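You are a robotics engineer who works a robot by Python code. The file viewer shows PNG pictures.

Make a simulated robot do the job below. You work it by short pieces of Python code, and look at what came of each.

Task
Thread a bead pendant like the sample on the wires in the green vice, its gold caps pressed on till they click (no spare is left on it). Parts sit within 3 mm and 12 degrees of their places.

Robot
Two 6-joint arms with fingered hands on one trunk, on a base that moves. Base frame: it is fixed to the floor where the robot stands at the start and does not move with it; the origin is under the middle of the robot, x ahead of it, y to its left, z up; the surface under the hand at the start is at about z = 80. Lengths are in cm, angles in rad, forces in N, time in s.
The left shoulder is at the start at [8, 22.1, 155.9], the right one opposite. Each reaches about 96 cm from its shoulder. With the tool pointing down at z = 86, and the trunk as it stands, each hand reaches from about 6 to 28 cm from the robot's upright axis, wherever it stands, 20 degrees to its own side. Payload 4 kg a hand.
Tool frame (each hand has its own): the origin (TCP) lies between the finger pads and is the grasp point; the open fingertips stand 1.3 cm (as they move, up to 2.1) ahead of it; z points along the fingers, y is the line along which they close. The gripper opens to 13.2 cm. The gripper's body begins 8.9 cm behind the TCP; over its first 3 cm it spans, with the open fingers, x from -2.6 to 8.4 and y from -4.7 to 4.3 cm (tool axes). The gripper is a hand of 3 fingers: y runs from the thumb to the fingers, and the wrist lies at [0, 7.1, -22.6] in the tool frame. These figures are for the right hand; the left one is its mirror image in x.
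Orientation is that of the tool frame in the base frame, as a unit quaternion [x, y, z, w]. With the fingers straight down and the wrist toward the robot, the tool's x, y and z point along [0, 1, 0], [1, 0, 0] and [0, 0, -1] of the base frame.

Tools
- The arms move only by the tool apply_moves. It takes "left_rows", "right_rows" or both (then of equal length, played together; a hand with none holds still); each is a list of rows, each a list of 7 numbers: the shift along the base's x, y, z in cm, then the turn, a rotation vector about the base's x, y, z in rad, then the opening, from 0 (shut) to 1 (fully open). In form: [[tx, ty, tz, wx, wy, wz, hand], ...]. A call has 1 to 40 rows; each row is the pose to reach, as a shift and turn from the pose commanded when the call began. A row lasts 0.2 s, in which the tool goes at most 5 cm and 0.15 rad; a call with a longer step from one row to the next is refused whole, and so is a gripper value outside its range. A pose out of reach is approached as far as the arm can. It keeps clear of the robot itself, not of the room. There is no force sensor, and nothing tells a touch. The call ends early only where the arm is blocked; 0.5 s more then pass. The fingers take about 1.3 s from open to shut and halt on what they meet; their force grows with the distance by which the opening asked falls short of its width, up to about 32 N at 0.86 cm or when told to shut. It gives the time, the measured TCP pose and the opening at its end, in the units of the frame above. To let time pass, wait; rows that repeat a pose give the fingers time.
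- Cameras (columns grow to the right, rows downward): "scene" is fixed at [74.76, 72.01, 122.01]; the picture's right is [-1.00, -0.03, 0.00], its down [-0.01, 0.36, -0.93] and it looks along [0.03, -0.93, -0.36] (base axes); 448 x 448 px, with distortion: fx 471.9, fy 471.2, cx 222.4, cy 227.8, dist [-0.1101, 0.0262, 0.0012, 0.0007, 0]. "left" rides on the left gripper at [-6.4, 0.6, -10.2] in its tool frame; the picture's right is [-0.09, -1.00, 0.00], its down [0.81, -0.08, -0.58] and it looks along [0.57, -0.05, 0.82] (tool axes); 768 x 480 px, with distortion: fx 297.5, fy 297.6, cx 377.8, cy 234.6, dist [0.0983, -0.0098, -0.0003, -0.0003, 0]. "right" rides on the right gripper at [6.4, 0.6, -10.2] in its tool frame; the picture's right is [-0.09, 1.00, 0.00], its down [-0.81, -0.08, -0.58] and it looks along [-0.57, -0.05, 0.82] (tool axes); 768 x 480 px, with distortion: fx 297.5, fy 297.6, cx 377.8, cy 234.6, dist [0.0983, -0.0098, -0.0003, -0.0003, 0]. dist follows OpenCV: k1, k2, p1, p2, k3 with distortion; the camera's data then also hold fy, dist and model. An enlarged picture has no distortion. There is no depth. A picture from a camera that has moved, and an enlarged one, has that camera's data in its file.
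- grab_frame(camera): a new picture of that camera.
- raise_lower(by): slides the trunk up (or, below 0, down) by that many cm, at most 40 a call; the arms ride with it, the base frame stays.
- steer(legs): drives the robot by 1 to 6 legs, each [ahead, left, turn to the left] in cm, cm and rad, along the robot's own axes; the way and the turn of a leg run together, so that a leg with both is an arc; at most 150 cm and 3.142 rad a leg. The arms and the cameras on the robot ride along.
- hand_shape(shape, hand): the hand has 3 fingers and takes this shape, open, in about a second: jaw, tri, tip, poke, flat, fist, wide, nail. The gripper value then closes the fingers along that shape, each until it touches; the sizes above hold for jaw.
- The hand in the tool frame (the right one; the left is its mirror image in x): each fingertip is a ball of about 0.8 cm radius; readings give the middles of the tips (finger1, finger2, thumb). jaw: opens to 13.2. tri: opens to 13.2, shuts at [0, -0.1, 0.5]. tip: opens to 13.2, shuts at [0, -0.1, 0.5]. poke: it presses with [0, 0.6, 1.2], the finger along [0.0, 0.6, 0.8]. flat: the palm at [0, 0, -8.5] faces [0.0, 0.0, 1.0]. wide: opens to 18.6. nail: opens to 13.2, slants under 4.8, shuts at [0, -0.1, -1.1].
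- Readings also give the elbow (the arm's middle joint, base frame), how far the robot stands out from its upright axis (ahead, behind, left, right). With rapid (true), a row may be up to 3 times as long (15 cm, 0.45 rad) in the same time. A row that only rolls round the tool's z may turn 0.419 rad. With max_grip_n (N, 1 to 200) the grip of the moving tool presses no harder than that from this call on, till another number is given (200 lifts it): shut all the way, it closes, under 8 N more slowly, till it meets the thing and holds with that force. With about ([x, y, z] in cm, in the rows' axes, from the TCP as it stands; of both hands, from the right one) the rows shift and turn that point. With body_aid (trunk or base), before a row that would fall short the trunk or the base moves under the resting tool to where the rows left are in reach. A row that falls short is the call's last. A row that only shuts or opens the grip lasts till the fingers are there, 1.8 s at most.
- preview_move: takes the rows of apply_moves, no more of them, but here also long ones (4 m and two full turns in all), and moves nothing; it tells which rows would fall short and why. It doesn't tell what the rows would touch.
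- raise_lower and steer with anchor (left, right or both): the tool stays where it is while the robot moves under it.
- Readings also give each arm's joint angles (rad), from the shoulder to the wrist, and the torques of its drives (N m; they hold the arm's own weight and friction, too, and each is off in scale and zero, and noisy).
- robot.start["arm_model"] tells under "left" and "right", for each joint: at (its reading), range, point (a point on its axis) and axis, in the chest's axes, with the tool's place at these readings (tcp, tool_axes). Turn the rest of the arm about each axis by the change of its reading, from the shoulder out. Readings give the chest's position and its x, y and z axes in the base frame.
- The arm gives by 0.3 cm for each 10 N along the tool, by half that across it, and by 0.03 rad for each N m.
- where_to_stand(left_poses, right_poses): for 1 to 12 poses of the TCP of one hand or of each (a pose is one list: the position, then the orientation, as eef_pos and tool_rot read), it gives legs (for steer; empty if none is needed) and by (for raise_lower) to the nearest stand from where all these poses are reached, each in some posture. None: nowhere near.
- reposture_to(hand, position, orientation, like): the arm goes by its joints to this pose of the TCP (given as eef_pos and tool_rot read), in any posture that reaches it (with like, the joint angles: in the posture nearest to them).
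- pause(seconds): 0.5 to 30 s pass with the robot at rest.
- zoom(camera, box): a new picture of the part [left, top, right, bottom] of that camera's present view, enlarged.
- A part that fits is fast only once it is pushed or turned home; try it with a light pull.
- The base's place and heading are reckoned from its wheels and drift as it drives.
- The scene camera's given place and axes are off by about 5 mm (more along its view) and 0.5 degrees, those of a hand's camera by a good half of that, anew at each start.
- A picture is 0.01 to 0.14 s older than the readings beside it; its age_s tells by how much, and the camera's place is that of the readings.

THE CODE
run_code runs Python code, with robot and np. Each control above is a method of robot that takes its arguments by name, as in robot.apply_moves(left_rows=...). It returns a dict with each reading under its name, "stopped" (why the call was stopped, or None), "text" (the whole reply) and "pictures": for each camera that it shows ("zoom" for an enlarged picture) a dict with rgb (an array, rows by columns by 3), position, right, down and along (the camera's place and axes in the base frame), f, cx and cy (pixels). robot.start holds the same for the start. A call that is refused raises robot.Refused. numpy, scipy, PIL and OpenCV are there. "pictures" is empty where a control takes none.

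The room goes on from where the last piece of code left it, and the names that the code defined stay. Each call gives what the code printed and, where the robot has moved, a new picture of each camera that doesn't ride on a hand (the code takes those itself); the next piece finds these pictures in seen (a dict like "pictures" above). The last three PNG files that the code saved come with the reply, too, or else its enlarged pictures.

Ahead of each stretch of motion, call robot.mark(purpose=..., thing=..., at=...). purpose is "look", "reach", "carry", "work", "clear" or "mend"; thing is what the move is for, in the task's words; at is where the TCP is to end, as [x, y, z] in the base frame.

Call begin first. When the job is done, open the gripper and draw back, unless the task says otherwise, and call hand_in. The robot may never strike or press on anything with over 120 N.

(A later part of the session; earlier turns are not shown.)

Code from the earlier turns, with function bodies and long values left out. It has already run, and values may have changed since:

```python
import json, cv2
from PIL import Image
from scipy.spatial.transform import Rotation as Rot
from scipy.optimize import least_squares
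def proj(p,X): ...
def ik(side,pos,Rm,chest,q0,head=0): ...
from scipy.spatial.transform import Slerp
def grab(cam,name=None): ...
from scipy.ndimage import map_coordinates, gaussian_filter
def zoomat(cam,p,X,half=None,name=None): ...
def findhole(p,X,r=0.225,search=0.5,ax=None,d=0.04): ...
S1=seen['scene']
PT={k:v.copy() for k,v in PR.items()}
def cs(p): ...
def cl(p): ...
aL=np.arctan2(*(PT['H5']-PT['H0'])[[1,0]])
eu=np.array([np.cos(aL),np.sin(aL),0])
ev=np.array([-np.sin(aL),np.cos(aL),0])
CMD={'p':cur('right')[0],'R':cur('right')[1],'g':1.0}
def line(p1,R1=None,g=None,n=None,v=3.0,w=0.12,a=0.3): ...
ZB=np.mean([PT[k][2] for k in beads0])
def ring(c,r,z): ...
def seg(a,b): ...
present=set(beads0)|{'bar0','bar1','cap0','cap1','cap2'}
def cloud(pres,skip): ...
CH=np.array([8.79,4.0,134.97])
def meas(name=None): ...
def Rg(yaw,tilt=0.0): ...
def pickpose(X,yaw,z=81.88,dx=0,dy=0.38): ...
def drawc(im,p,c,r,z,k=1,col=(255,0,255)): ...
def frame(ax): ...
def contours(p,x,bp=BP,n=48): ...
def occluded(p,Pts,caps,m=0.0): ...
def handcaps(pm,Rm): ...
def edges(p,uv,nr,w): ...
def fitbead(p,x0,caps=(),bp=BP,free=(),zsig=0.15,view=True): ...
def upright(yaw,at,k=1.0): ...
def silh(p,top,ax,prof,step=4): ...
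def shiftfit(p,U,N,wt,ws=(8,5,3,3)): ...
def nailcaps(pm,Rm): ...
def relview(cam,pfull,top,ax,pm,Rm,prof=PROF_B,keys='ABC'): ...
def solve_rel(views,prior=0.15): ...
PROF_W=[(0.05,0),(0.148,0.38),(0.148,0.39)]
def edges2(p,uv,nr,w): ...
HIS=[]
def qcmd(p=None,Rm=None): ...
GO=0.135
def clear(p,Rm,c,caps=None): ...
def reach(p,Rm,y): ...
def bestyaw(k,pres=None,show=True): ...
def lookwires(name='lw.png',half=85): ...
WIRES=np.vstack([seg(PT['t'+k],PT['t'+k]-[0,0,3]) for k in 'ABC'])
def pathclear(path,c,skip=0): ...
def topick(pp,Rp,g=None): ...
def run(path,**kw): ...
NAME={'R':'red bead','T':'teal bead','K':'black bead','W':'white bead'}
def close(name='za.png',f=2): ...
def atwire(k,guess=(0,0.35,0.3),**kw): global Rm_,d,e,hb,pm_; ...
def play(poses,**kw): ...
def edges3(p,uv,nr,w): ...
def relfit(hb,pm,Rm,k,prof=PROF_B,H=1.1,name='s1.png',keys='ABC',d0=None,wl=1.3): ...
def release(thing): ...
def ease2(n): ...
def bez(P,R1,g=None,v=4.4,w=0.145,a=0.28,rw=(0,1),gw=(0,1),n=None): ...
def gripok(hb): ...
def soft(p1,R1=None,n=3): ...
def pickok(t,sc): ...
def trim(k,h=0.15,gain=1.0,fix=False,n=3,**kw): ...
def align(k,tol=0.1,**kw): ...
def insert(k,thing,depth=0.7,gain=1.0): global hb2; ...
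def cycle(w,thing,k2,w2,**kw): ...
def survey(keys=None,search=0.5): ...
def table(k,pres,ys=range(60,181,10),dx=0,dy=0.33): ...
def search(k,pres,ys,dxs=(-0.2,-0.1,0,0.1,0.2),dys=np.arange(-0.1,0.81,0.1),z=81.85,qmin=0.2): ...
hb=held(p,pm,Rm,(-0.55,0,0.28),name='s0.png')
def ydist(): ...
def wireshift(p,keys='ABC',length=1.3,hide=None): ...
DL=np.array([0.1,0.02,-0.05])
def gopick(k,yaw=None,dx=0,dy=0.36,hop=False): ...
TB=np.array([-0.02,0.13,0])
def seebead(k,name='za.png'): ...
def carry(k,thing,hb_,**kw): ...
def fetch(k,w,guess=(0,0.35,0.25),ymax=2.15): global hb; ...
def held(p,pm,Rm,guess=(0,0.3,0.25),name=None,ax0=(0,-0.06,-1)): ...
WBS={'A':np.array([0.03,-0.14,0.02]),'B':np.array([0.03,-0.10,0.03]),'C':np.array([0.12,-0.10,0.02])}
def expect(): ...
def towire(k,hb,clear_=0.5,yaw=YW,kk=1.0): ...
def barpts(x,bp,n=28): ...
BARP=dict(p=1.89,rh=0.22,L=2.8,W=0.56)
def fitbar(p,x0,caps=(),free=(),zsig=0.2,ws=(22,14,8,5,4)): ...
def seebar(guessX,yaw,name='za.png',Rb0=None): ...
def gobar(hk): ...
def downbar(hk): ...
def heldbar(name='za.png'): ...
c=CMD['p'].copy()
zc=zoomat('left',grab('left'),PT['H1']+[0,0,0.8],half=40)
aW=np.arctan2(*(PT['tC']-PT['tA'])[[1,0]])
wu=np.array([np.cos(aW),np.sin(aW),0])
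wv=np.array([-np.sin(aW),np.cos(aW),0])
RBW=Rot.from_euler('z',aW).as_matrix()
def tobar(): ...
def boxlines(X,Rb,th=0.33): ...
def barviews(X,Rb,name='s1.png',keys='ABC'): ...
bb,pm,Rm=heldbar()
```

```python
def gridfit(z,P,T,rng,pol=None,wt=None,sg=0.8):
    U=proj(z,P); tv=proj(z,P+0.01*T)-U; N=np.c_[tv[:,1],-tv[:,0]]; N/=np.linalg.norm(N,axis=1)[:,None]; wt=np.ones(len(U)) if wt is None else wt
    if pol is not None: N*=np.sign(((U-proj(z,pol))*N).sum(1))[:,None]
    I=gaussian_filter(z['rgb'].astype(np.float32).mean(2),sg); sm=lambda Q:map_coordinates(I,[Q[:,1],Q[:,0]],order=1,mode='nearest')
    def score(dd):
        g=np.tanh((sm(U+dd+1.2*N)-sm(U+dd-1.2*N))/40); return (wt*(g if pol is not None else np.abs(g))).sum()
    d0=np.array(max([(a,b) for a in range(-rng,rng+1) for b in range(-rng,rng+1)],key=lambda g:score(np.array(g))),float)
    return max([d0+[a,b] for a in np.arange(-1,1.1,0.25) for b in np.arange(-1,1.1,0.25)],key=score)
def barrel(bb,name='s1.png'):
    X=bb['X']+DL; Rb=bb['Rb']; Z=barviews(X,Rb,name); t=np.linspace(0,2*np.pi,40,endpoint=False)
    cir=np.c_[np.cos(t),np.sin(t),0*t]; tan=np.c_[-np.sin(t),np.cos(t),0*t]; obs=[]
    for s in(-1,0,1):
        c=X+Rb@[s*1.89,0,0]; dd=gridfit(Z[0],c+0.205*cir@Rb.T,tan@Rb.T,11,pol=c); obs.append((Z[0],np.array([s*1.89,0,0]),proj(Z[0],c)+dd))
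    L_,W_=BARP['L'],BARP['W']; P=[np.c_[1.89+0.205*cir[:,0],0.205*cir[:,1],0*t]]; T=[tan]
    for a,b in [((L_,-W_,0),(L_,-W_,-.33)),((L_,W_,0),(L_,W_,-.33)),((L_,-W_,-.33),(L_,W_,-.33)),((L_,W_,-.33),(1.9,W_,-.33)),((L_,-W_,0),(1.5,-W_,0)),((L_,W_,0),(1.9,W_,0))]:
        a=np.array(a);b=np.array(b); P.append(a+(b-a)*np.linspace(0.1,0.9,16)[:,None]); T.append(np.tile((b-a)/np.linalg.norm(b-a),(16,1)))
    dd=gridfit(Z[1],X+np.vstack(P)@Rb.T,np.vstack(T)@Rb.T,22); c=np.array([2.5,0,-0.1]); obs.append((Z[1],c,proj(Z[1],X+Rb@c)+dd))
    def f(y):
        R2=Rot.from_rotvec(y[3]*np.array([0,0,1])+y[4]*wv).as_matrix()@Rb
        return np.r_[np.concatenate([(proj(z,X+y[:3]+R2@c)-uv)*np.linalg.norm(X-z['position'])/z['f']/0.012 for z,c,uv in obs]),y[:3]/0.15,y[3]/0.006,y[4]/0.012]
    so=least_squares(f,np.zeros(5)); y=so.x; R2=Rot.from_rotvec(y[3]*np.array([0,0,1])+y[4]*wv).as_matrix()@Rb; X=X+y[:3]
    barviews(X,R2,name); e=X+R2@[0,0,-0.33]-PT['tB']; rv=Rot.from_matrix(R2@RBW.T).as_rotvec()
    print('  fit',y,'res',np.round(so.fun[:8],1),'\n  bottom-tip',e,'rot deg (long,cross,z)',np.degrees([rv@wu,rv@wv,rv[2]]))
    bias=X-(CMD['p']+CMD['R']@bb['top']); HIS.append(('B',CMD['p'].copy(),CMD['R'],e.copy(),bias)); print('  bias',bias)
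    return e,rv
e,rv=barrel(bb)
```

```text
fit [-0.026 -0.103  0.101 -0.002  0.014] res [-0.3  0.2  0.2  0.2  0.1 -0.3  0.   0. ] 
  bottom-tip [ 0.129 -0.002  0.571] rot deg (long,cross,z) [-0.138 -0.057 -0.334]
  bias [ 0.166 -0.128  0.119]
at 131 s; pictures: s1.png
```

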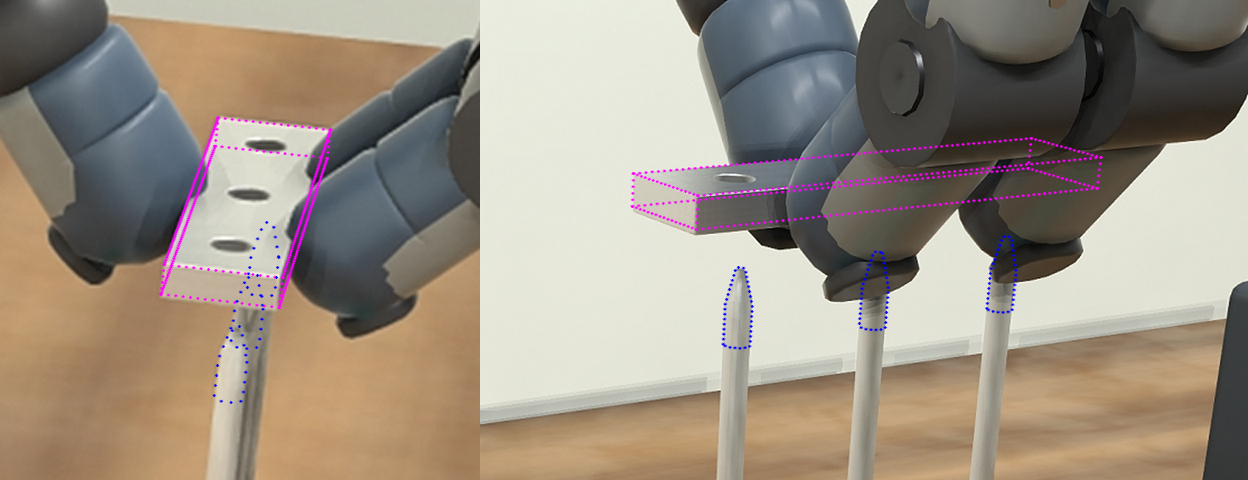

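```python
def bartrim(h,n=3):
    global bb,e,rv
    R1=Rot.from_rotvec(-rv*(np.abs(rv)>0.012)*[0,0,1]).as_matrix()@CMD['R']; x=expect()
    play(soft(CMD['p']-x+[0,0,h],R1,n=n)); bb,pm,Rm=heldbar(); e,rv=barrel(bb)
WBS['B']=np.array([0.06,-0.11,0.05])
bartrim(0.16)
```

```text
t 131.7 stop None pos [ 51.51 -13.05  94.71] err [-0.16  -0.144  0.071] rot [ 0.742 -5.051 -3.037] gap 0.84 [[1.2, 1.16, 0.45], [-1.11, 1.28, 0.43], [0.02, -1.35, 0.47]]
  cam pose [ 51.705 -12.905  94.758] err [0.035 0.002 0.119] rot [ 1.879 -4.027 -5.238]
  bar top in tool [-0.006 -0.067  0.318] long axis [-0.999  0.041 -0.01 ] normal [ 0.009 -0.028 -1.   ] world [ 51.759 -12.921  94.438] yaw 72.5628522291992 n [ 0.058 -0.019  0.998]
  fit [-0.058 -0.13  -0.031  0.004 -0.012] res [ 0.4  1.1 -0.2 -1.3  0.2 -3.7  1.1 -3.4] 
  bottom-tip [-0.005 -0.034  0.125] rot deg (long,cross,z) [ 3.512 -0.712  1.044]
  bias [ 0.078 -0.108  0.037]
at 132 s; pictures: scene, za.png, s1.png
```

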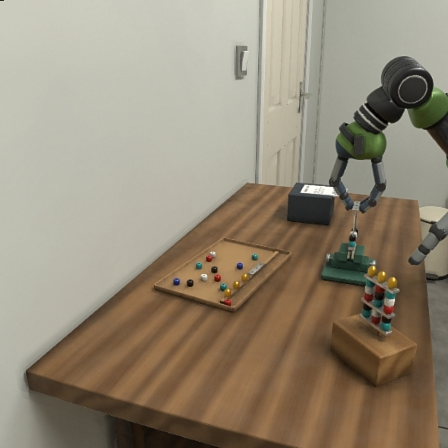

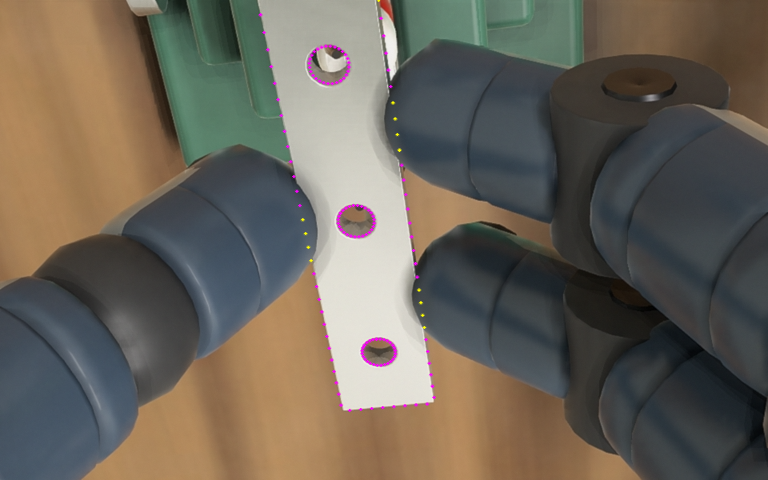

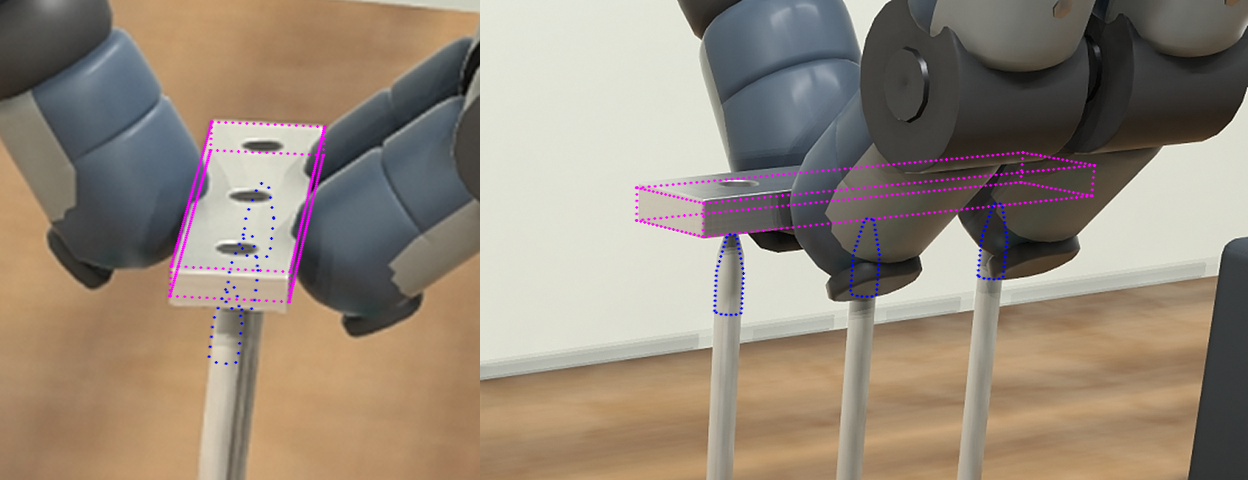

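```python
R1=Rot.from_rotvec([0,0,-0.012]).as_matrix()@CMD['R']
play(line(CMD['p']-expect()-[0,0,0.8],R1,n=4)); bb,pm,Rm=heldbar(); Z=barviews(bb['X']+[0.06,-0.08,-0.05],bb['Rb'],keys='C')
```

```text
t 132.9 stop None pos [ 51.66 -13.02  93.81] err [-0.024 -0.149  0.095] rot [ 3.299 -5.556 -1.086] gap 0.85 [[1.2, 1.16, 0.45], [-1.11, 1.28, 0.43], [0.02, -1.35, 0.47]]
  cam pose [ 51.509 -13.001  93.814] err [-0.175 -0.13   0.099] rot [ 0.916 -4.376 -0.185]
  bar top in tool [-0.053 -0.078  0.383] long axis [-0.999  0.046 -0.018] normal [ 0.017 -0.03  -0.999] world [ 51.586 -12.978  93.428] yaw 72.47714622680667 n [ 0.058 -0.027  0.998]
at 133 s; pictures: scene, za.png, s1.png
```

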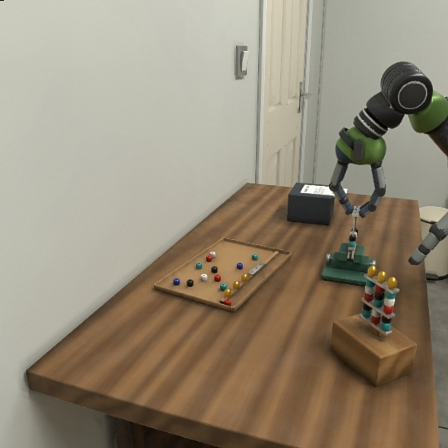

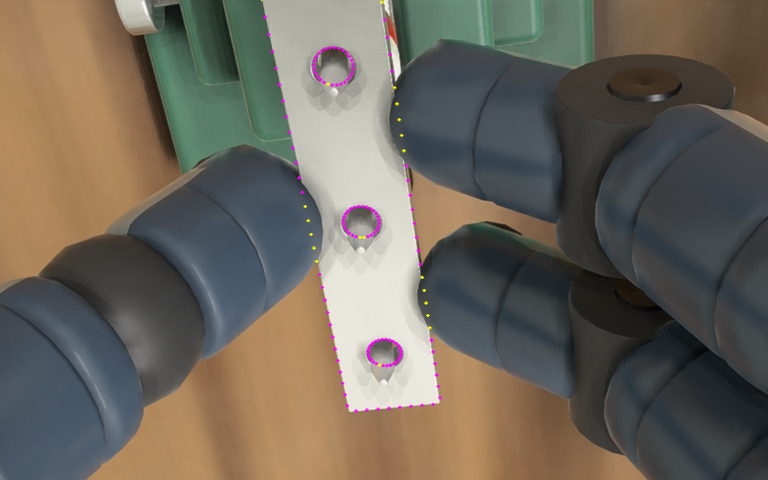

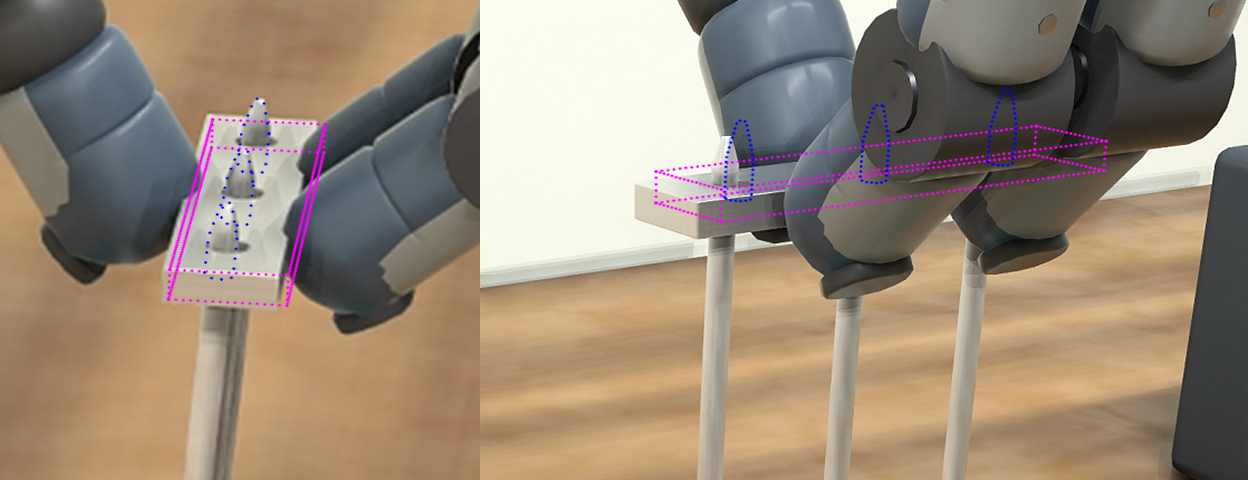

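```python
tg=CMD['p']+[0,0,-3.85]; robot.mark(purpose='carry',thing='spacer bar',at=tg.tolist())
play(line(tg,n=7)); 
robot.mark(purpose='clear',thing='spacer bar',at=tg.tolist()); play([(CMD['p'],CMD['R'],0.15)]); z=lookwires()
zb=zoomat('scene',S1,PT['bB']+[0,0,2.5],half=25,name='zb.png')
```

```text
t 134.7 stop None pos [ 51.59 -12.91  90.01] err [-0.094 -0.039  0.145] rot [ 1.009 -2.277 -1.042] gap 1.03 [[1.2, 1.16, 0.45], [-1.11, 1.28, 0.43], [0.02, -1.36, 0.45]]
t 135.7 stop None pos [ 51.59 -12.94  90.  ] err [-0.094 -0.069  0.135] rot [ 0.514 -5.062 -1.032] gap 1.96 [[1.25, 1.79, 0.51], [-1.15, 1.79, 0.55], [0.05, -1.81, 0.47]]
at 136 s; pictures: scene, lw.png, zb.png
```

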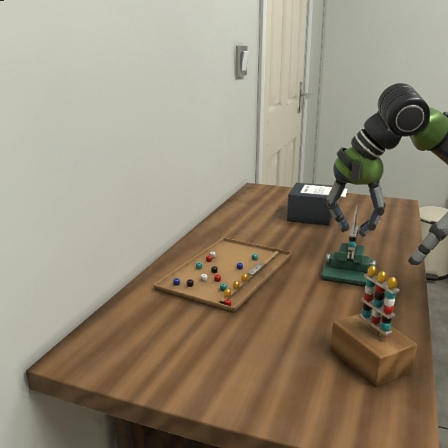

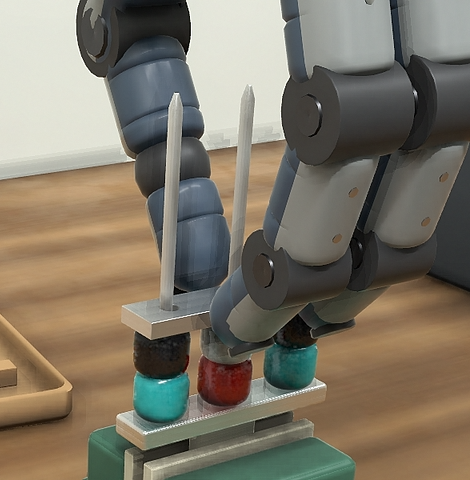

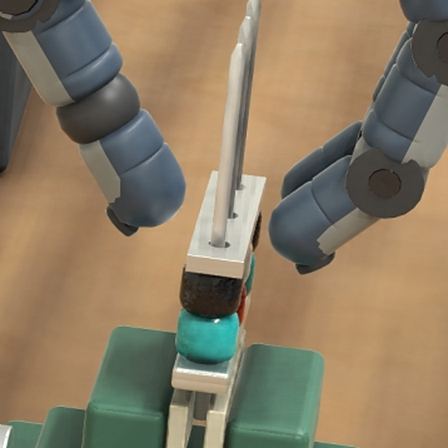

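```python
def search2(k,pres,ys=range(60,181,5),top=4):
    c=np.vstack([cloud(pres,k),ring(PT[k],0.64,ZB-0.25),ring(PT[k],0.5,ZB)])
    for nm,dxs,dys in(('V',(-0.15,0,0.15),(0.1,0.25,0.4,0.55,0.7)),('f2',(-0.6,),(-0.25,-0.1,0.05,0.2)),('f1',(0.6,),(-0.25,-0.1,0.05,0.2))):
        out=[]
        for y in ys:
            b=max((clear(*pickpose(PT[k],y,81.85,dx,dy),c),dx,dy) for dx in dxs for dy in dys); out.append((b[0],y,b[1],b[2]))
        s=''
        for cl_,y,dx,dy in sorted(out,reverse=True)[:top]:
            p,Rm=pickpose(PT[k],y,81.85,dx,dy); q,e_,_=ik('right',p,Rm,CH,[-0.2,0.5,0,1.1,-0.5,-1.3,-np.radians(y-20)])
            s+=' | y%d c%.2f (%.2f,%.2f) el%.2f e%.1f'%(y,cl_,dx,dy,q[3],e_)
        print(k,nm,s)
search2('R2',present); search2('W1',present); bestyaw('T3'); bestyaw('R3')
search2('T5',present-{'R3','W2','K3'}); search2('T4',present-{'R3','W2','K3','R2','W1'})
```

```text
R2 V  | y115 c0.00 (0.15,0.10) el0.81 e0.0 | y120 c-0.00 (0.00,0.10) el0.87 e0.0 | y125 c-0.02 (-0.15,0.10) el0.92 e0.0 | y180 c-0.07 (0.15,0.10) el1.11 e2.1
R2 f2  | y145 c0.04 (-0.60,-0.25) el1.08 e0.0 | y150 c0.04 (-0.60,-0.25) el1.10 e0.0 | y155 c0.02 (-0.60,-0.25) el1.11 e0.0 | y140 c-0.01 (-0.60,-0.10) el1.05 e0.0
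R2 f1  | y180 c0.20 (0.60,0.05) el1.12 e1.9 | y175 c0.18 (0.60,-0.10) el1.13 e0.0 | y170 c0.13 (0.60,-0.10) el1.12 e0.0 | y165 c0.05 (0.60,-0.10) el1.11 e0.0
W1 V  | y70 c-0.01 (-0.15,0.70) el0.21 e0.3 | y75 c-0.03 (0.00,0.70) el0.21 e0.0 | y80 c-0.06 (0.15,0.70) el0.40 e0.0 | y65 c-0.10 (-0.15,0.70) el0.21 e0.7
W1 f2  | y130 c-0.05 (-0.60,-0.25) el1.04 e0.0 | y135 c-0.07 (-0.60,-0.25) el1.07 e0.0 | y140 c-0.15 (-0.60,-0.25) el1.10 e0.0 | y145 c-0.21 (-0.60,-0.25) el1.12 e0.0
W1 f1  | y180 c0.04 (0.60,-0.25) el1.17 e2.7 | y175 c0.01 (0.60,-0.25) el1.17 e0.4 | y170 c-0.08 (0.60,-0.25) el1.16 e0.0 | y165 c-0.15 (0.60,-0.25) el1.15 e0.0
T3 yaw 75 clear 0.39
R3 yaw 125 clear 0.37
T5 V  | y60 c0.10 (0.15,0.25) el0.21 e1.3 | y65 c-0.01 (0.15,0.70) el0.21 e0.8 | y70 c-0.09 (0.15,0.70) el0.21 e0.5 | y75 c-0.16 (0.15,0.70) el0.21 e0.2
T5 f2  | y85 c-0.41 (-0.60,0.05) el0.54 e0.0 | y90 c-0.42 (-0.60,0.20) el0.63 e0.0 | y95 c-0.45 (-0.60,0.20) el0.70 e0.0 | y155 c-0.48 (-0.60,0.20) el1.15 e0.0
T5 f1  | y60 c0.31 (0.60,0.05) el0.21 e1.7 | y65 c0.30 (0.60,0.05) el0.21 e1.4 | y70 c0.14 (0.60,0.20) el0.21 e1.0 | y75 c-0.02 (0.60,0.20) el0.21 e0.7
T4 V  | y80 c0.42 (0.00,0.25) el0.21 e2.0 | y65 c0.42 (0.00,0.25) el0.21 e3.2 | y95 c0.42 (0.00,0.25) el0.21 e0.7 | y85 c0.42 (0.00,0.25) el0.21 e1.6
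T4 f2  | y65 c0.31 (-0.60,0.05) el0.21 e2.9 | y120 c0.31 (-0.60,0.05) el0.72 e0.0 | y100 c0.31 (-0.60,0.05) el0.34 e0.0 | y85 c0.31 (-0.60,0.05) el0.21 e1.2
T4 f1  | y80 c0.31 (0.60,0.05) el0.21 e2.5 | y85 c0.30 (0.60,0.05) el0.21 e2.1 | y180 c0.20 (0.60,0.05) el1.00 e0.4 | y90 c0.19 (0.60,0.05) el0.21 e1.6
at 136 s; pictures: none, as the robot has not moved
```

```python
def bez(P,R1,g=None,v=4.4,w=0.145,a=0.28,rw=(0,1),gw=(0,1),n=None,rise=0):
    from math import comb
    P=np.array([CMD['p']+[0,0,rise]]+[np.array(q,float) for q in P]); m=len(P)-1; t=np.linspace(0,1,400)[:,None]
    B=sum(comb(m,i)*t**i*(1-t)**(m-i)*P[i] for i in range(m+1))
    if rise: B=np.vstack([CMD['p'],B])
    s=np.r_[0,np.cumsum(np.linalg.norm(np.diff(B,axis=0),axis=1))]
    if rise: rw=(max(rw[0],(rise+2)/s[-1]),rw[1])
    ang=Rot.from_matrix(R1@CMD['R'].T).magnitude(); g0=CMD['g']; g=g0 if g is None else g
    n=n or int(np.ceil(max(s[-1]/v,ang/w/(rw[1]-rw[0]))/0.6)); sl=Slerp([0,1],Rot.from_matrix([CMD['R'],R1])); out=[]
    for u in ease2(n):
        p=np.array([np.interp(u*s[-1],s,B[:,i]) for i in range(3)]); f=lambda wv:float(np.clip((u-wv[0])/(wv[1]-wv[0]),0,1))
        out.append((p,sl(f(rw)).as_matrix(),g0+(g-g0)*f(gw)))
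    return out
WIRES=np.vstack([seg(PT['t'+k],PT['t'+k]-[0,0,5]) for k in 'ABC'])
def topick(pp,Rp,g=None):
    rise=max(0,94.8-CMD['p'][2]); rise=rise if rise>0.5 else 0; c=CMD['p']+[0,0,rise]
    return bez([c+[0,0,3],c+[0,0,6.5],pp+[0,0,15],pp+[0,0,8],pp+[0,0,4],pp],Rp,g=g,rw=(0.08,0.88),gw=(0.3,0.4),v=4.2,w=0.145,rise=rise)
ZP=81.73
def gopick(k,yaw=None,dx=0,dy=0.36,hop=False,z=None):
    zz=cs(zoomat('scene',S1,PT[k])); Xn,uv,sc,v=findhole(zz,PT[k],r=0.205,search=0.4,d=0.05)
    assert sc>0.4 and np.linalg.norm(Xn-PT[k])<0.15,('bead not at its place',Xn-PT[k],sc)
    yaw=yaw or bestyaw(k)[0]; pp,Rp=pickpose(PT[k]+TB,yaw,z or ZP,dx,dy); c=CMD['p']
    path=bez([c+[0,0,3],c+[0,0,7],pp+[0,0,8],pp+[0,0,4.5],pp+[0,0,2.5],pp],Rp,g=GO,rw=(0.12,0.85),v=3.6) if hop else topick(pp,Rp,GO)
    wc=pathclear(path,WIRES); print('  rows',len(path),'wire clr',wc.min(),'tray clr',pathclear(path,cloud(present,None))[[-6,-5,-4,-3,-2,-1]]); assert wc.min()>0.4
    robot.mark(purpose='reach',thing=NAME[k[0]],at=pp.tolist()); run(path)
    return seebead(k)
TB=np.array([-0.05,0.11,0])
t,sc=gopick('T3',80)
if pickok(t,sc): fetch('T3','B')
```

```text
rows 24 wire clr 0.6486303198523135 tray clr [0.723 0.392 0.258 0.202 0.177 0.172]
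t 140.6 stop None pos [ 70.31 -18.    81.9 ] err [-0.254  0.034  0.17 ] rot [-5.628  4.507 -7.692] gap 1.67 [[1.24, 1.65, 0.46], [-1.13, 1.67, 0.53], [0.05, -1.81, 0.47]]
  cam pose [ 70.43  -18.164  81.892] err [-0.133 -0.13   0.162] rot [-6.705  6.43  -7.087]
  bead in tool [-0.144  0.394  0.285] by size [-0.058  0.402  0.136] tilt [ 0.755 -0.288] score 0.8 vs map [-0.035 -0.015  0.   ]
t 141.9 stop None pos [ 70.35 -17.99  81.89] err [-0.214  0.044  0.16 ] rot [-5.802  2.515 -7.692] gap 0.24 [[1.16, 1.03, 0.5], [-1.17, 0.9, 0.59], [0.13, -0.98, 0.41]]
  cam pose [ 70.469 -18.158  81.886] err [-0.094 -0.124  0.156] rot [-6.404  5.642 -6.605]
  held top [0.06  0.373 0.178] axis [ 0.001 -0.015 -1.   ] bottom [0.059 0.389 1.277] world tilt deg [ 0.136 -0.456]
  ydist 1.94
t 143.3 stop None pos [ 70.41 -18.11  82.58] err [-0.154 -0.076  0.05 ] rot [-5.628  4.507 -7.692] gap 0.25 [[1.16, 1.03, 0.5], [-1.22, 0.97, 0.66], [0.13, -0.98, 0.41]]
  cam pose [ 70.537 -18.075  82.531] err [-0.026 -0.04   0.001] rot [-3.839  5.78  -7.015]
  held top [0.078 0.373 0.173] axis [-0.002  0.023 -1.   ] bottom [0.08  0.348 1.273] world tilt deg [0.67  1.484]
  ydist 1.98
  rows 19 wire clr [1.759 1.444 1.242 1.154 1.137]
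t 147.3 stop None pos [ 52.   -12.98  95.68] err [-0.109 -0.059  0.062] rot [ 2.122 -5.62  -7.231] gap 0.25 [[1.16, 1.03, 0.5], [-1.22, 0.97, 0.66], [0.13, -0.98, 0.41]]
  cam pose [ 52.02  -13.099  95.61 ] err [-0.09  -0.178 -0.007] rot [ 0.072 -3.866 -7.677]
  held top [0.03  0.384 0.251] axis [ 0.012  0.058 -0.998] bottom [0.016 0.32  1.349] world tilt deg [-2.411 -0.118]
  delta [0.15  0.101 0.025] bottom-tip [0.052 0.088 0.39 ] n [17, 34] wire shift [10.75  3.5 ]
  bias [ 0.066 -0.075  0.017]
at 147 s; pictures: scene, za.png, s0.png, s1.png
```

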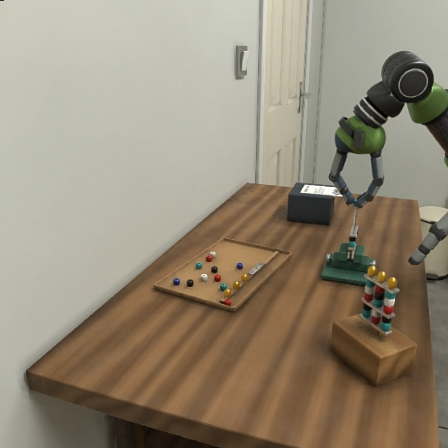

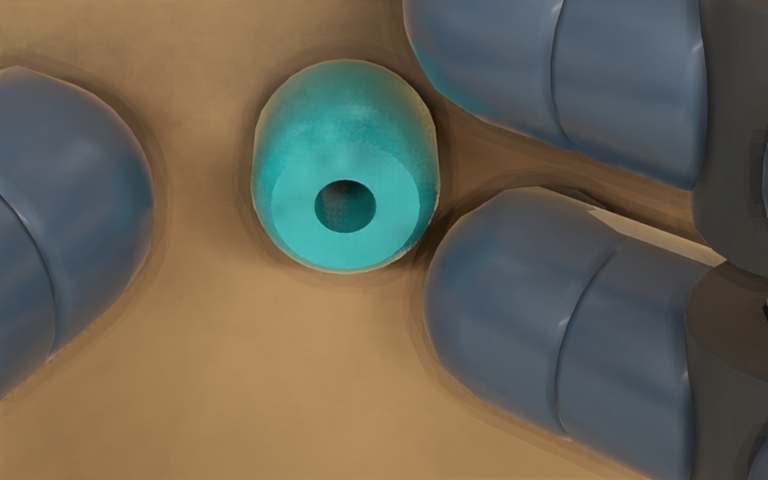

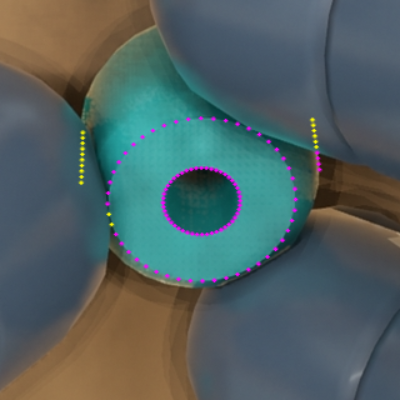

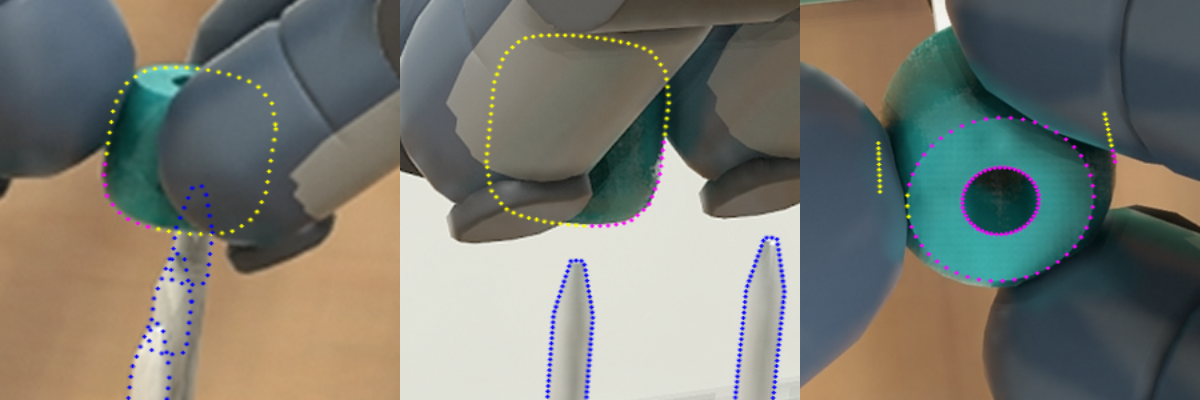

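```python
cycle('B','teal bead','R3','A',yaw=125)
```

```text
t 148.2 stop None pos [ 51.94 -13.06  95.44] err [-0.121 -0.069  0.083] rot [ 2.122 -5.62  -7.231] gap 0.25 [[1.16, 1.03, 0.5], [-1.22, 0.97, 0.66], [0.13, -0.98, 0.41]]
  cam pose [ 52.085 -13.055  95.408] err [ 0.024 -0.063  0.05 ] rot [ 1.029 -4.493 -5.75 ]
  held top [0.037 0.384 0.239] axis [ 0.013  0.059 -0.998] bottom [0.023 0.319 1.337] world tilt deg [-2.514 -0.199]
  delta [ 0.035 -0.032 -0.084] bottom-tip [ 0.002 -0.006  0.09 ] n [16, 33] wire shift [11.25  4.  ]
  bias [ 0.066 -0.092 -0.035]
  asked [-0.049 -0.07 ] got [-0.05  -0.094]
t 149.3 stop None pos [ 51.95 -13.12  94.76] err [-0.112 -0.144  0.192] rot [ 2.122 -5.62  -7.231] gap 0.25 [[1.16, 1.03, 0.5], [-1.22, 0.97, 0.66], [0.13, -0.98, 0.41]]
  cam pose [ 52.046 -13.027  94.75 ] err [-0.016 -0.05   0.182] rot [-0.817 -5.852 -6.985]
  held top [0.044 0.384 0.229] axis [ 0.012  0.057 -0.998] bottom [0.031 0.321 1.327] world tilt deg [-2.446 -0.063]
  moved in grip 0.001 ok True
t 150.4 stop None pos [ 51.96 -13.12  94.75] err [-0.102 -0.144  0.182] rot [ 2.122 -5.62  -7.231] gap 1.62 [[1.24, 1.67, 0.57], [-1.22, 1.75, 0.6], [-0.03, -1.78, 0.38]]
  rows 15 wire clr 0.7860009604734179 tray clr [3.135 1.55  0.71  0.433 0.269 0.225]
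t 153.7 stop None pos [78.3  -8.13 81.87] err [ 0.058 -0.105  0.14 ] rot [-3.816 -1.203 -3.425] gap 1.63 [[1.24, 1.67, 0.57], [-1.22, 1.75, 0.6], [-0.03, -1.78, 0.38]]
  cam pose [78.13  -8.206 81.891] err [-0.112 -0.181  0.161] rot [-5.191  0.39  -2.219]
  bead in tool [-0.057  0.414  0.287] by size [0.032 0.425 0.136] tilt [1.128 0.69 ] score 0.53 vs map [-0.145  0.005  0.   ]
t 154.7 stop None pos [78.31 -8.11 81.88] err [ 0.068 -0.085  0.15 ] rot [-3.816 -1.203 -3.425] gap 0.08 [[1.21, 0.93, 0.53], [-1.19, 0.93, 0.56], [-0.06, -1.02, 0.53]]
  cam pose [78.147 -8.178 81.905] err [-0.095 -0.153  0.175] rot [-5.354 -0.312 -2.212]
  held top [0.088 0.279 0.164] axis [ 0.027 -0.073 -0.997] bottom [0.058 0.359 1.261] world tilt deg [ 1.105 -4.045]
  ydist 1.95
t 156.1 stop None pos [78.08 -8.06 82.33] err [-0.162 -0.035 -0.2  ] rot [-3.214 -3.111 -3.425] gap 0.16 [[1.21, 0.93, 0.53], [-1.22, 1.01, 0.58], [-0.08, -0.98, 0.38]]
  cam pose [78.219 -8.156 82.446] err [-0.023 -0.131 -0.084] rot [-3.925 -3.266 -2.795]
  held top [0.086 0.302 0.142] axis [ 0.011 -0.076 -0.997] bottom [0.074 0.386 1.238] world tilt deg [ 1.784 -3.733]
  ydist 1.95
  rows 15 wire clr [2.025 1.662 1.274 1.081 1.045]
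t 159.6 stop None pos [ 51.35 -14.75  95.75] err [-0.117 -0.095  0.1  ] rot [ 2.592 -6.324 -4.651] gap 0.16 [[1.21, 0.93, 0.53], [-1.22, 1.01, 0.58], [-0.08, -0.98, 0.38]]
  cam pose [ 51.448 -14.769  95.902] err [-0.018 -0.114  0.252] rot [ 0.626 -7.24  -5.959]
  held top [0.021 0.293 0.252] axis [ 0.042 -0.089 -0.995] bottom [-0.024  0.391  1.347] world tilt deg [-0.281 -1.916]
  delta [ 0.07  -0.042 -0.206] bottom-tip [0.066 0.078 0.414] n [19, 24] wire shift [10.   4.5]
  bias [ 0.062 -0.154  0.044]
at 160 s; pictures: scene, za.png, s0.png, s1.png
```

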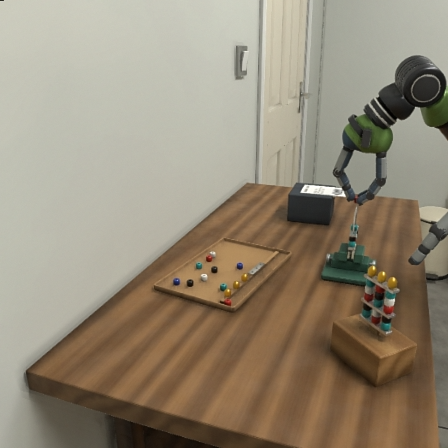

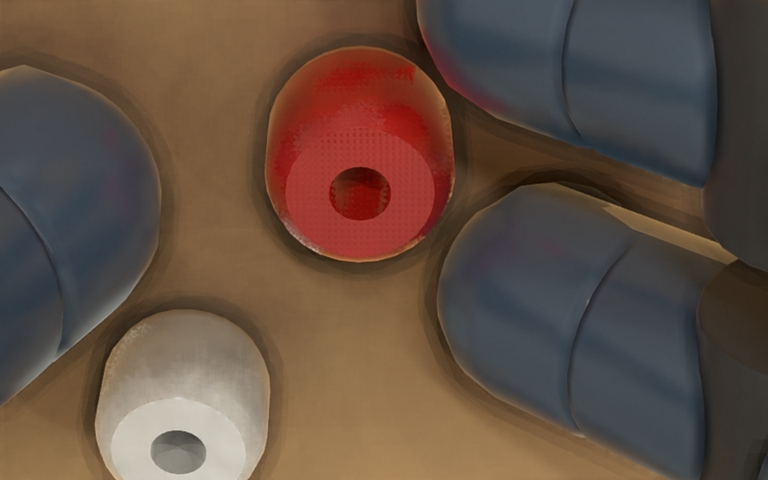

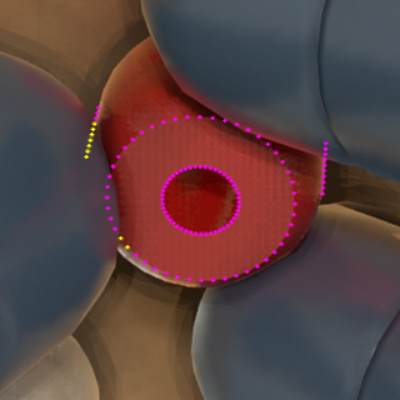

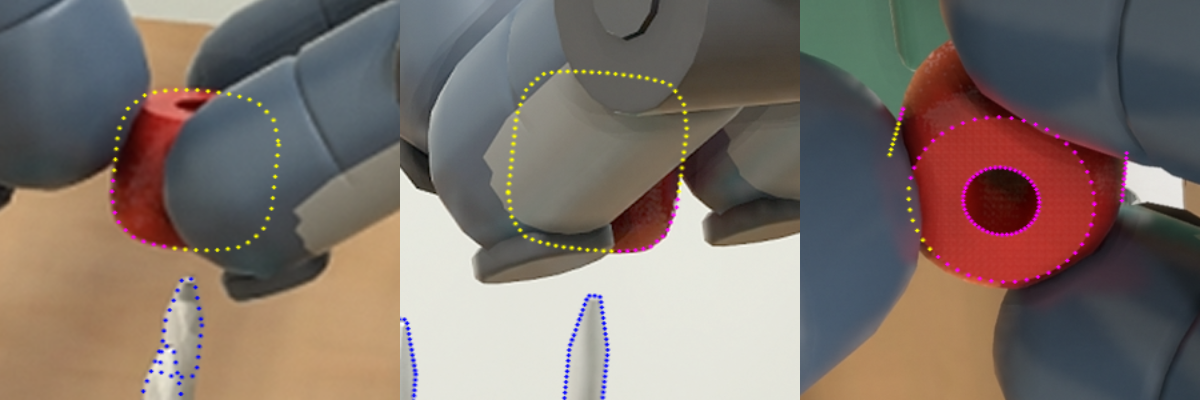

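```python
if align('A') and insert('A','red bead'):
    release('red bead'); t,sc=gopick('R2',172,dx=0.6,dy=-0.08,z=82.85)
    search('R2',present,[168,172,175],dxs=(0.5,0.6,0.7),dys=np.arange(-0.3,0.3,0.05))
```

```text
t 160.5 stop None pos [ 51.43 -14.74  95.39] err [ 0.013 -0.001  0.024] rot [ 2.695 -6.355 -7.441] gap 0.16 [[1.21, 0.93, 0.53], [-1.22, 1.01, 0.58], [-0.08, -0.98, 0.38]]
  cam pose [ 51.444 -14.866  95.502] err [ 0.027 -0.127  0.137] rot [ 2.012 -5.169 -3.523]
  held top [0.015 0.292 0.262] axis [ 0.047 -0.089 -0.995] bottom [-0.036  0.39   1.356] world tilt deg [-0.25  -2.281]
  delta [ 0.069  0.044 -0.11 ] bottom-tip [0.063 0.078 0.102] n [20, 23] wire shift [10.75  4.  ]
  bias [ 0.104 -0.079  0.025]
  asked [-0.05  -0.084] got [-0.003  0.001]
t 161.2 stop None pos [ 51.39 -14.66  95.28] err [-0.     0.127 -0.024] rot [ 2.695 -6.355 -7.441] gap 0.16 [[1.21, 0.93, 0.53], [-1.22, 1.01, 0.58], [-0.08, -0.98, 0.38]]
  cam pose [ 51.365 -14.791  95.281] err [-0.025 -0.004 -0.022] rot [ 0.676 -7.038 -3.992]
  held top [0.008 0.291 0.273] axis [ 0.051 -0.09  -0.995] bottom [-0.048  0.39   1.368] world tilt deg [-0.401 -2.468]
  delta [ 0.071 -0.059  0.016] bottom-tip [-0.006  0.059 -0.005] n [20, 22] wire shift [10.25  5.  ]
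  bias [ 0.056 -0.062 -0.008]
  asked [-0.026 -0.048] got [-0.069 -0.02 ]
t 162.2 stop None pos [ 51.31 -14.74  94.74] err [-0.1    0.067  0.131] rot [ 2.695 -6.355 -7.441] gap 0.16 [[1.21, 0.93, 0.53], [-1.22, 1.01, 0.58], [-0.08, -0.98, 0.38]]
  cam pose [ 51.497 -14.946  94.728] err [ 0.088 -0.14   0.119] rot [ 1.552 -4.611 -5.197]
  held top [0.009 0.29  0.274] axis [ 0.052 -0.09  -0.995] bottom [-0.048  0.389  1.368] world tilt deg [-0.27  -2.537]
  moved in grip 0.001 ok True
t 163.4 stop None pos [ 51.32 -14.77  94.73] err [-0.09   0.037  0.121] rot [ 2.695 -6.355 -7.441] gap 1.59 [[1.2, 1.75, 0.5], [-1.3, 1.72, 0.61], [-0.03, -1.82, 0.52]]
  rows 16 wire clr 0.7707434055862319 tray clr [3.712 2.229 1.284 0.796 0.612 0.579]
t 166.9 stop None pos [ 80.04 -15.96  82.95] err [-0.12  -0.033  0.1  ] rot [-5.839 -2.426 -3.291] gap 1.6 [[1.2, 1.75, 0.5], [-1.3, 1.72, 0.61], [-0.03, -1.82, 0.52]]
  cam pose [ 80.211 -16.111  82.869] err [ 0.051 -0.184  0.019] rot [-6.525 -0.037 -5.8  ]
  bead in tool [ 0.627 -0.122  1.271] by size [ 0.673 -0.114  1.162] tilt [0.573 1.77 ] score 0.55 vs map [ 0.035 -0.115  0.   ]
R2 168 [ 0.16  0.7  -0.15] elbow 1.12 wrist -0.99 e 0.00
R2 172 [ 0.19  0.7  -0.1 ] elbow 1.12 wrist -0.98 e 0.00
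R2 175 [ 0.21  0.7  -0.1 ] elbow 1.13 wrist -0.98 e 0.00
at 167 s; pictures: scene, s1.png, lw.png, za.png
```

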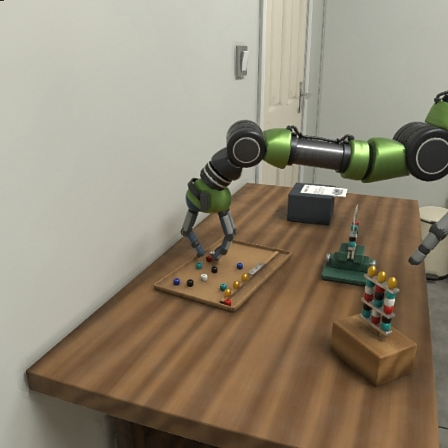

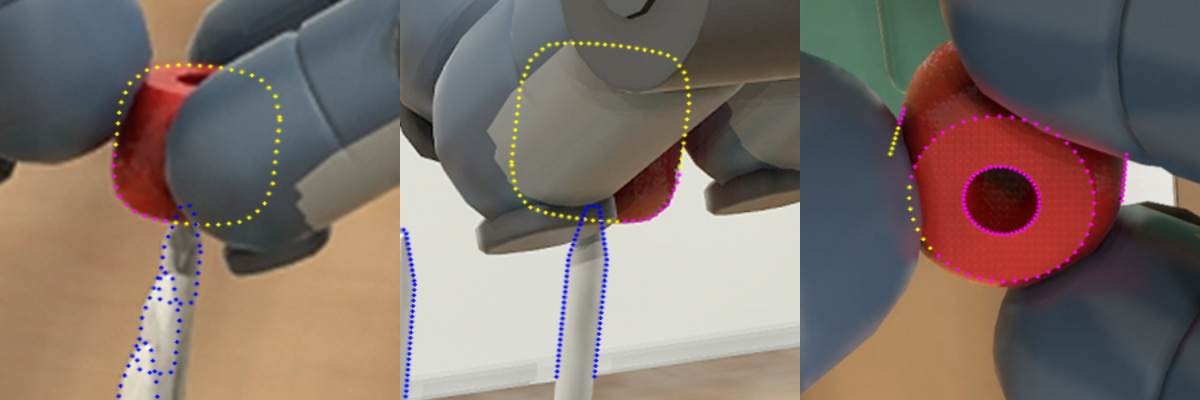

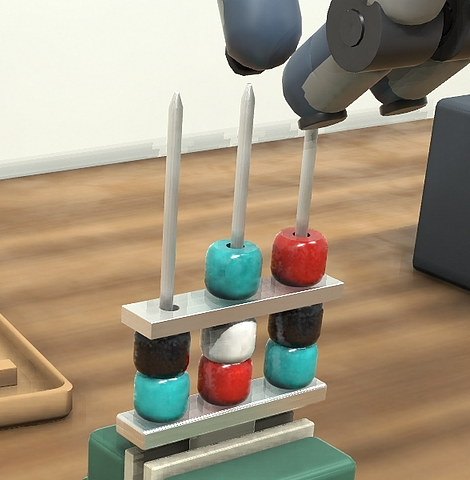

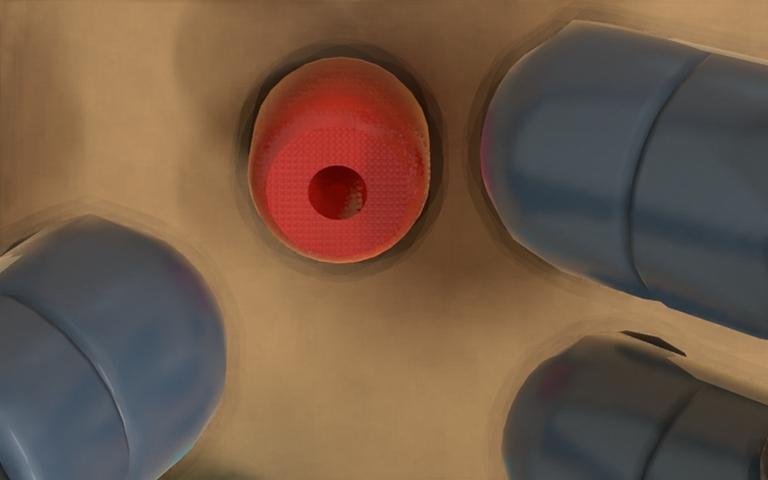

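```python
def down(k,t,dx,dy,z=None):
    tg=CMD['p']+CMD['R']@[t[0]-dx,t[1]-dy,0]; tg[2]=z or ZP; play(soft(tg,n=4)); return seebead(k)
t,sc=down('R2',t,0.57,-0.1,81.76)
```

```text
t 168.3 stop None pos [ 80.01 -16.17  81.82] err [-0.157 -0.161  0.06 ] rot [-5.839 -2.426 -3.291] gap 1.82 [[1.2, 1.75, 0.5], [-1.1, 1.67, 0.52], [-0.02, -1.86, 0.35]]
  cam pose [ 80.115 -16.252  81.916] err [-0.052 -0.243  0.156] rot [-5.671 -0.587 -5.452]
  bead in tool [ 0.392 -0.175  0.315] by size [ 0.513 -0.159  0.094] tilt [0.457 1.444] score 0.63 vs map [ 0.025 -0.025  0.   ]
at 168 s; pictures: scene, za.png
```

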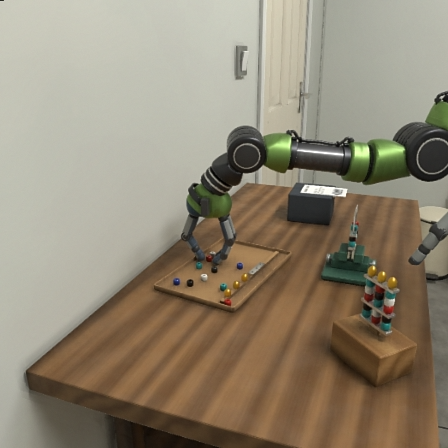

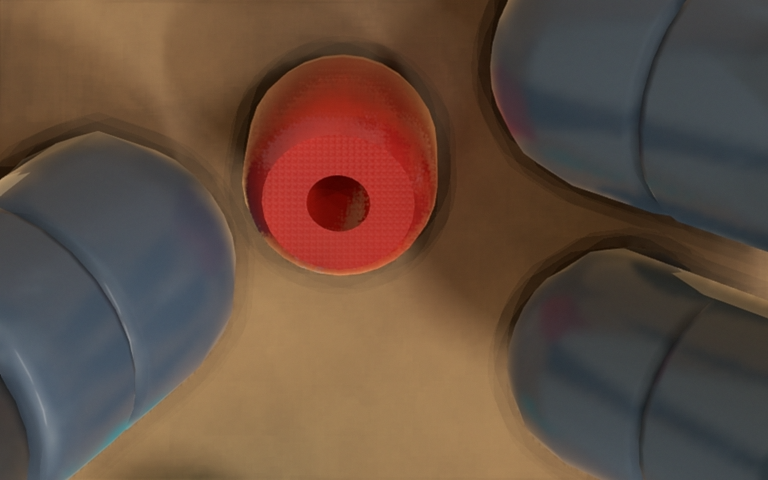

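```python
def liftcheck(k,w,guess):
    global hb
    play([(CMD['p'],CMD['R'],0.0)],max_grip_n=2); p,pm,Rm=meas(); hb=held(p,pm,Rm,guess,name='za.png'); print('  ydist',round(ydist(),2))
    if not (hb['ax'][2]<-0.96 and hb['top'][2]<0.3): print('GRIP NOT OK'); return False
    robot.mark(purpose='carry',thing=NAME[k[0]],at=(PT['t'+w]+[0,0,1.8]).tolist()); c=CMD['p'].copy()
    play([(c+[0,0,h],CMD['R'],0) for h in (0.08,0.16,0.26,0.45,0.8)]); p,pm,Rm=meas(); hb=held(p,pm,Rm,hb['top'],name='s0.png'); print('  ydist',round(ydist(),2))
    zb=zoomat('scene',S1,pm+Rm@hb['top'],half=25,name='zb.png'); return True
liftcheck('R2','C',(0.45,0,0.2))
```

```text
t 169.6 stop None pos [ 79.99 -16.15  81.88] err [-0.177 -0.141  0.12 ] rot [-5.839 -2.426 -3.291] gap 0.55 [[1.19, 1.04, 0.57], [-1.15, 0.71, 0.37], [-0.06, -1.34, 0.48]]
  cam pose [ 80.183 -16.182  81.827] err [ 0.016 -0.174  0.067] rot [-5.696 -1.468 -5.36 ]
  held top [0.496 0.058 0.22 ] axis [ 0.084  0.1   -0.991] bottom [ 0.404 -0.052  1.311] world tilt deg [-6.504 -3.63 ]
  ydist 2.22
t 170.9 stop None pos [ 79.98 -16.14  82.7 ] err [-0.187 -0.131  0.14 ] rot [-5.839 -2.426 -3.291] gap 0.53 [[1.19, 1.04, 0.57], [-1.15, 0.71, 0.37], [-0.11, -1.24, 0.43]]
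  cam pose [ 80.075 -16.195  82.662] err [-0.092 -0.186  0.102] rot [-5.009 -1.881 -5.01 ]
  held top [0.475 0.184 0.3  ] axis [ 0.138  0.28  -0.95 ] bottom [ 0.322 -0.124  1.345] world tilt deg [-18.035  -5.535]
  ydist 2.12
at 171 s; pictures: scene, za.png, s0.png, zb.png
```

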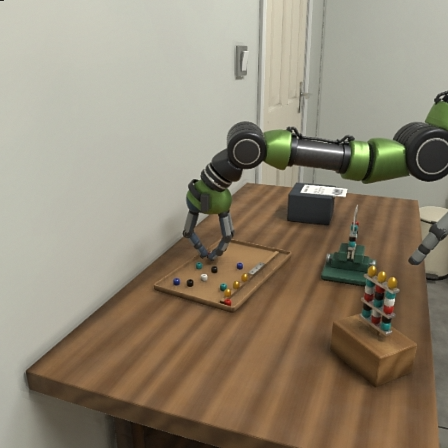

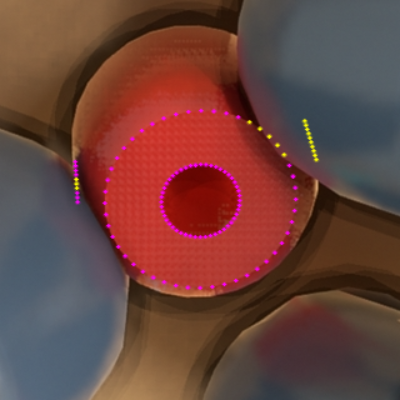

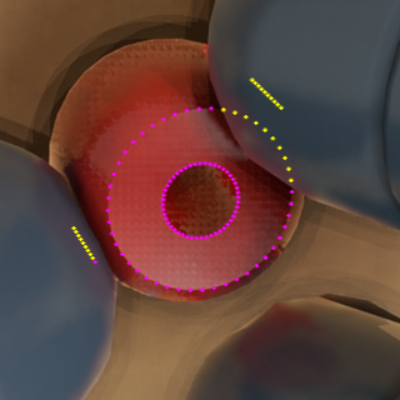

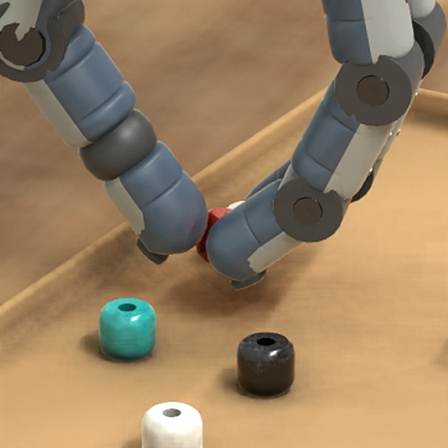

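```python
dv=2.3*ev-0.2*eu; c=CMD['p'].copy(); R_=CMD['R']; tg=c+dv; tg[2]=81.86
robot.mark(purpose='mend',thing='red bead',at=tg.tolist())
play([(c+dv*0.2,R_,0),(c+dv*0.55-[0,0,0.1],R_,0),(c+dv*0.87-[0,0,0.3],R_,0),(tg+[0,0,0.15],R_,0),(tg,R_,0),(tg,R_,GO)])
PT['R2']=PT['R2']+dv; t,sc=seebead('R2')
```

```text
t 173.2 stop None pos [ 78.06 -15.17  82.09] err [ 0.028 -0.038  0.23 ] rot [-5.839 -2.426 -3.291] gap 1.82 [[1.16, 1.72, 0.45], [-1.22, 1.76, 0.48], [0.03, -1.77, 0.32]]
  cam pose [ 78.096 -15.292  82.064] err [ 0.064 -0.161  0.204] rot [-5.715  0.229 -5.357]
  bead in tool [ 0.29  -0.123  0.463] by size [ 0.405 -0.111  0.249] tilt [0.519 1.192] score 0.77 vs map [0.105 0.165 0.   ]
at 173 s; pictures: scene, za.png
```

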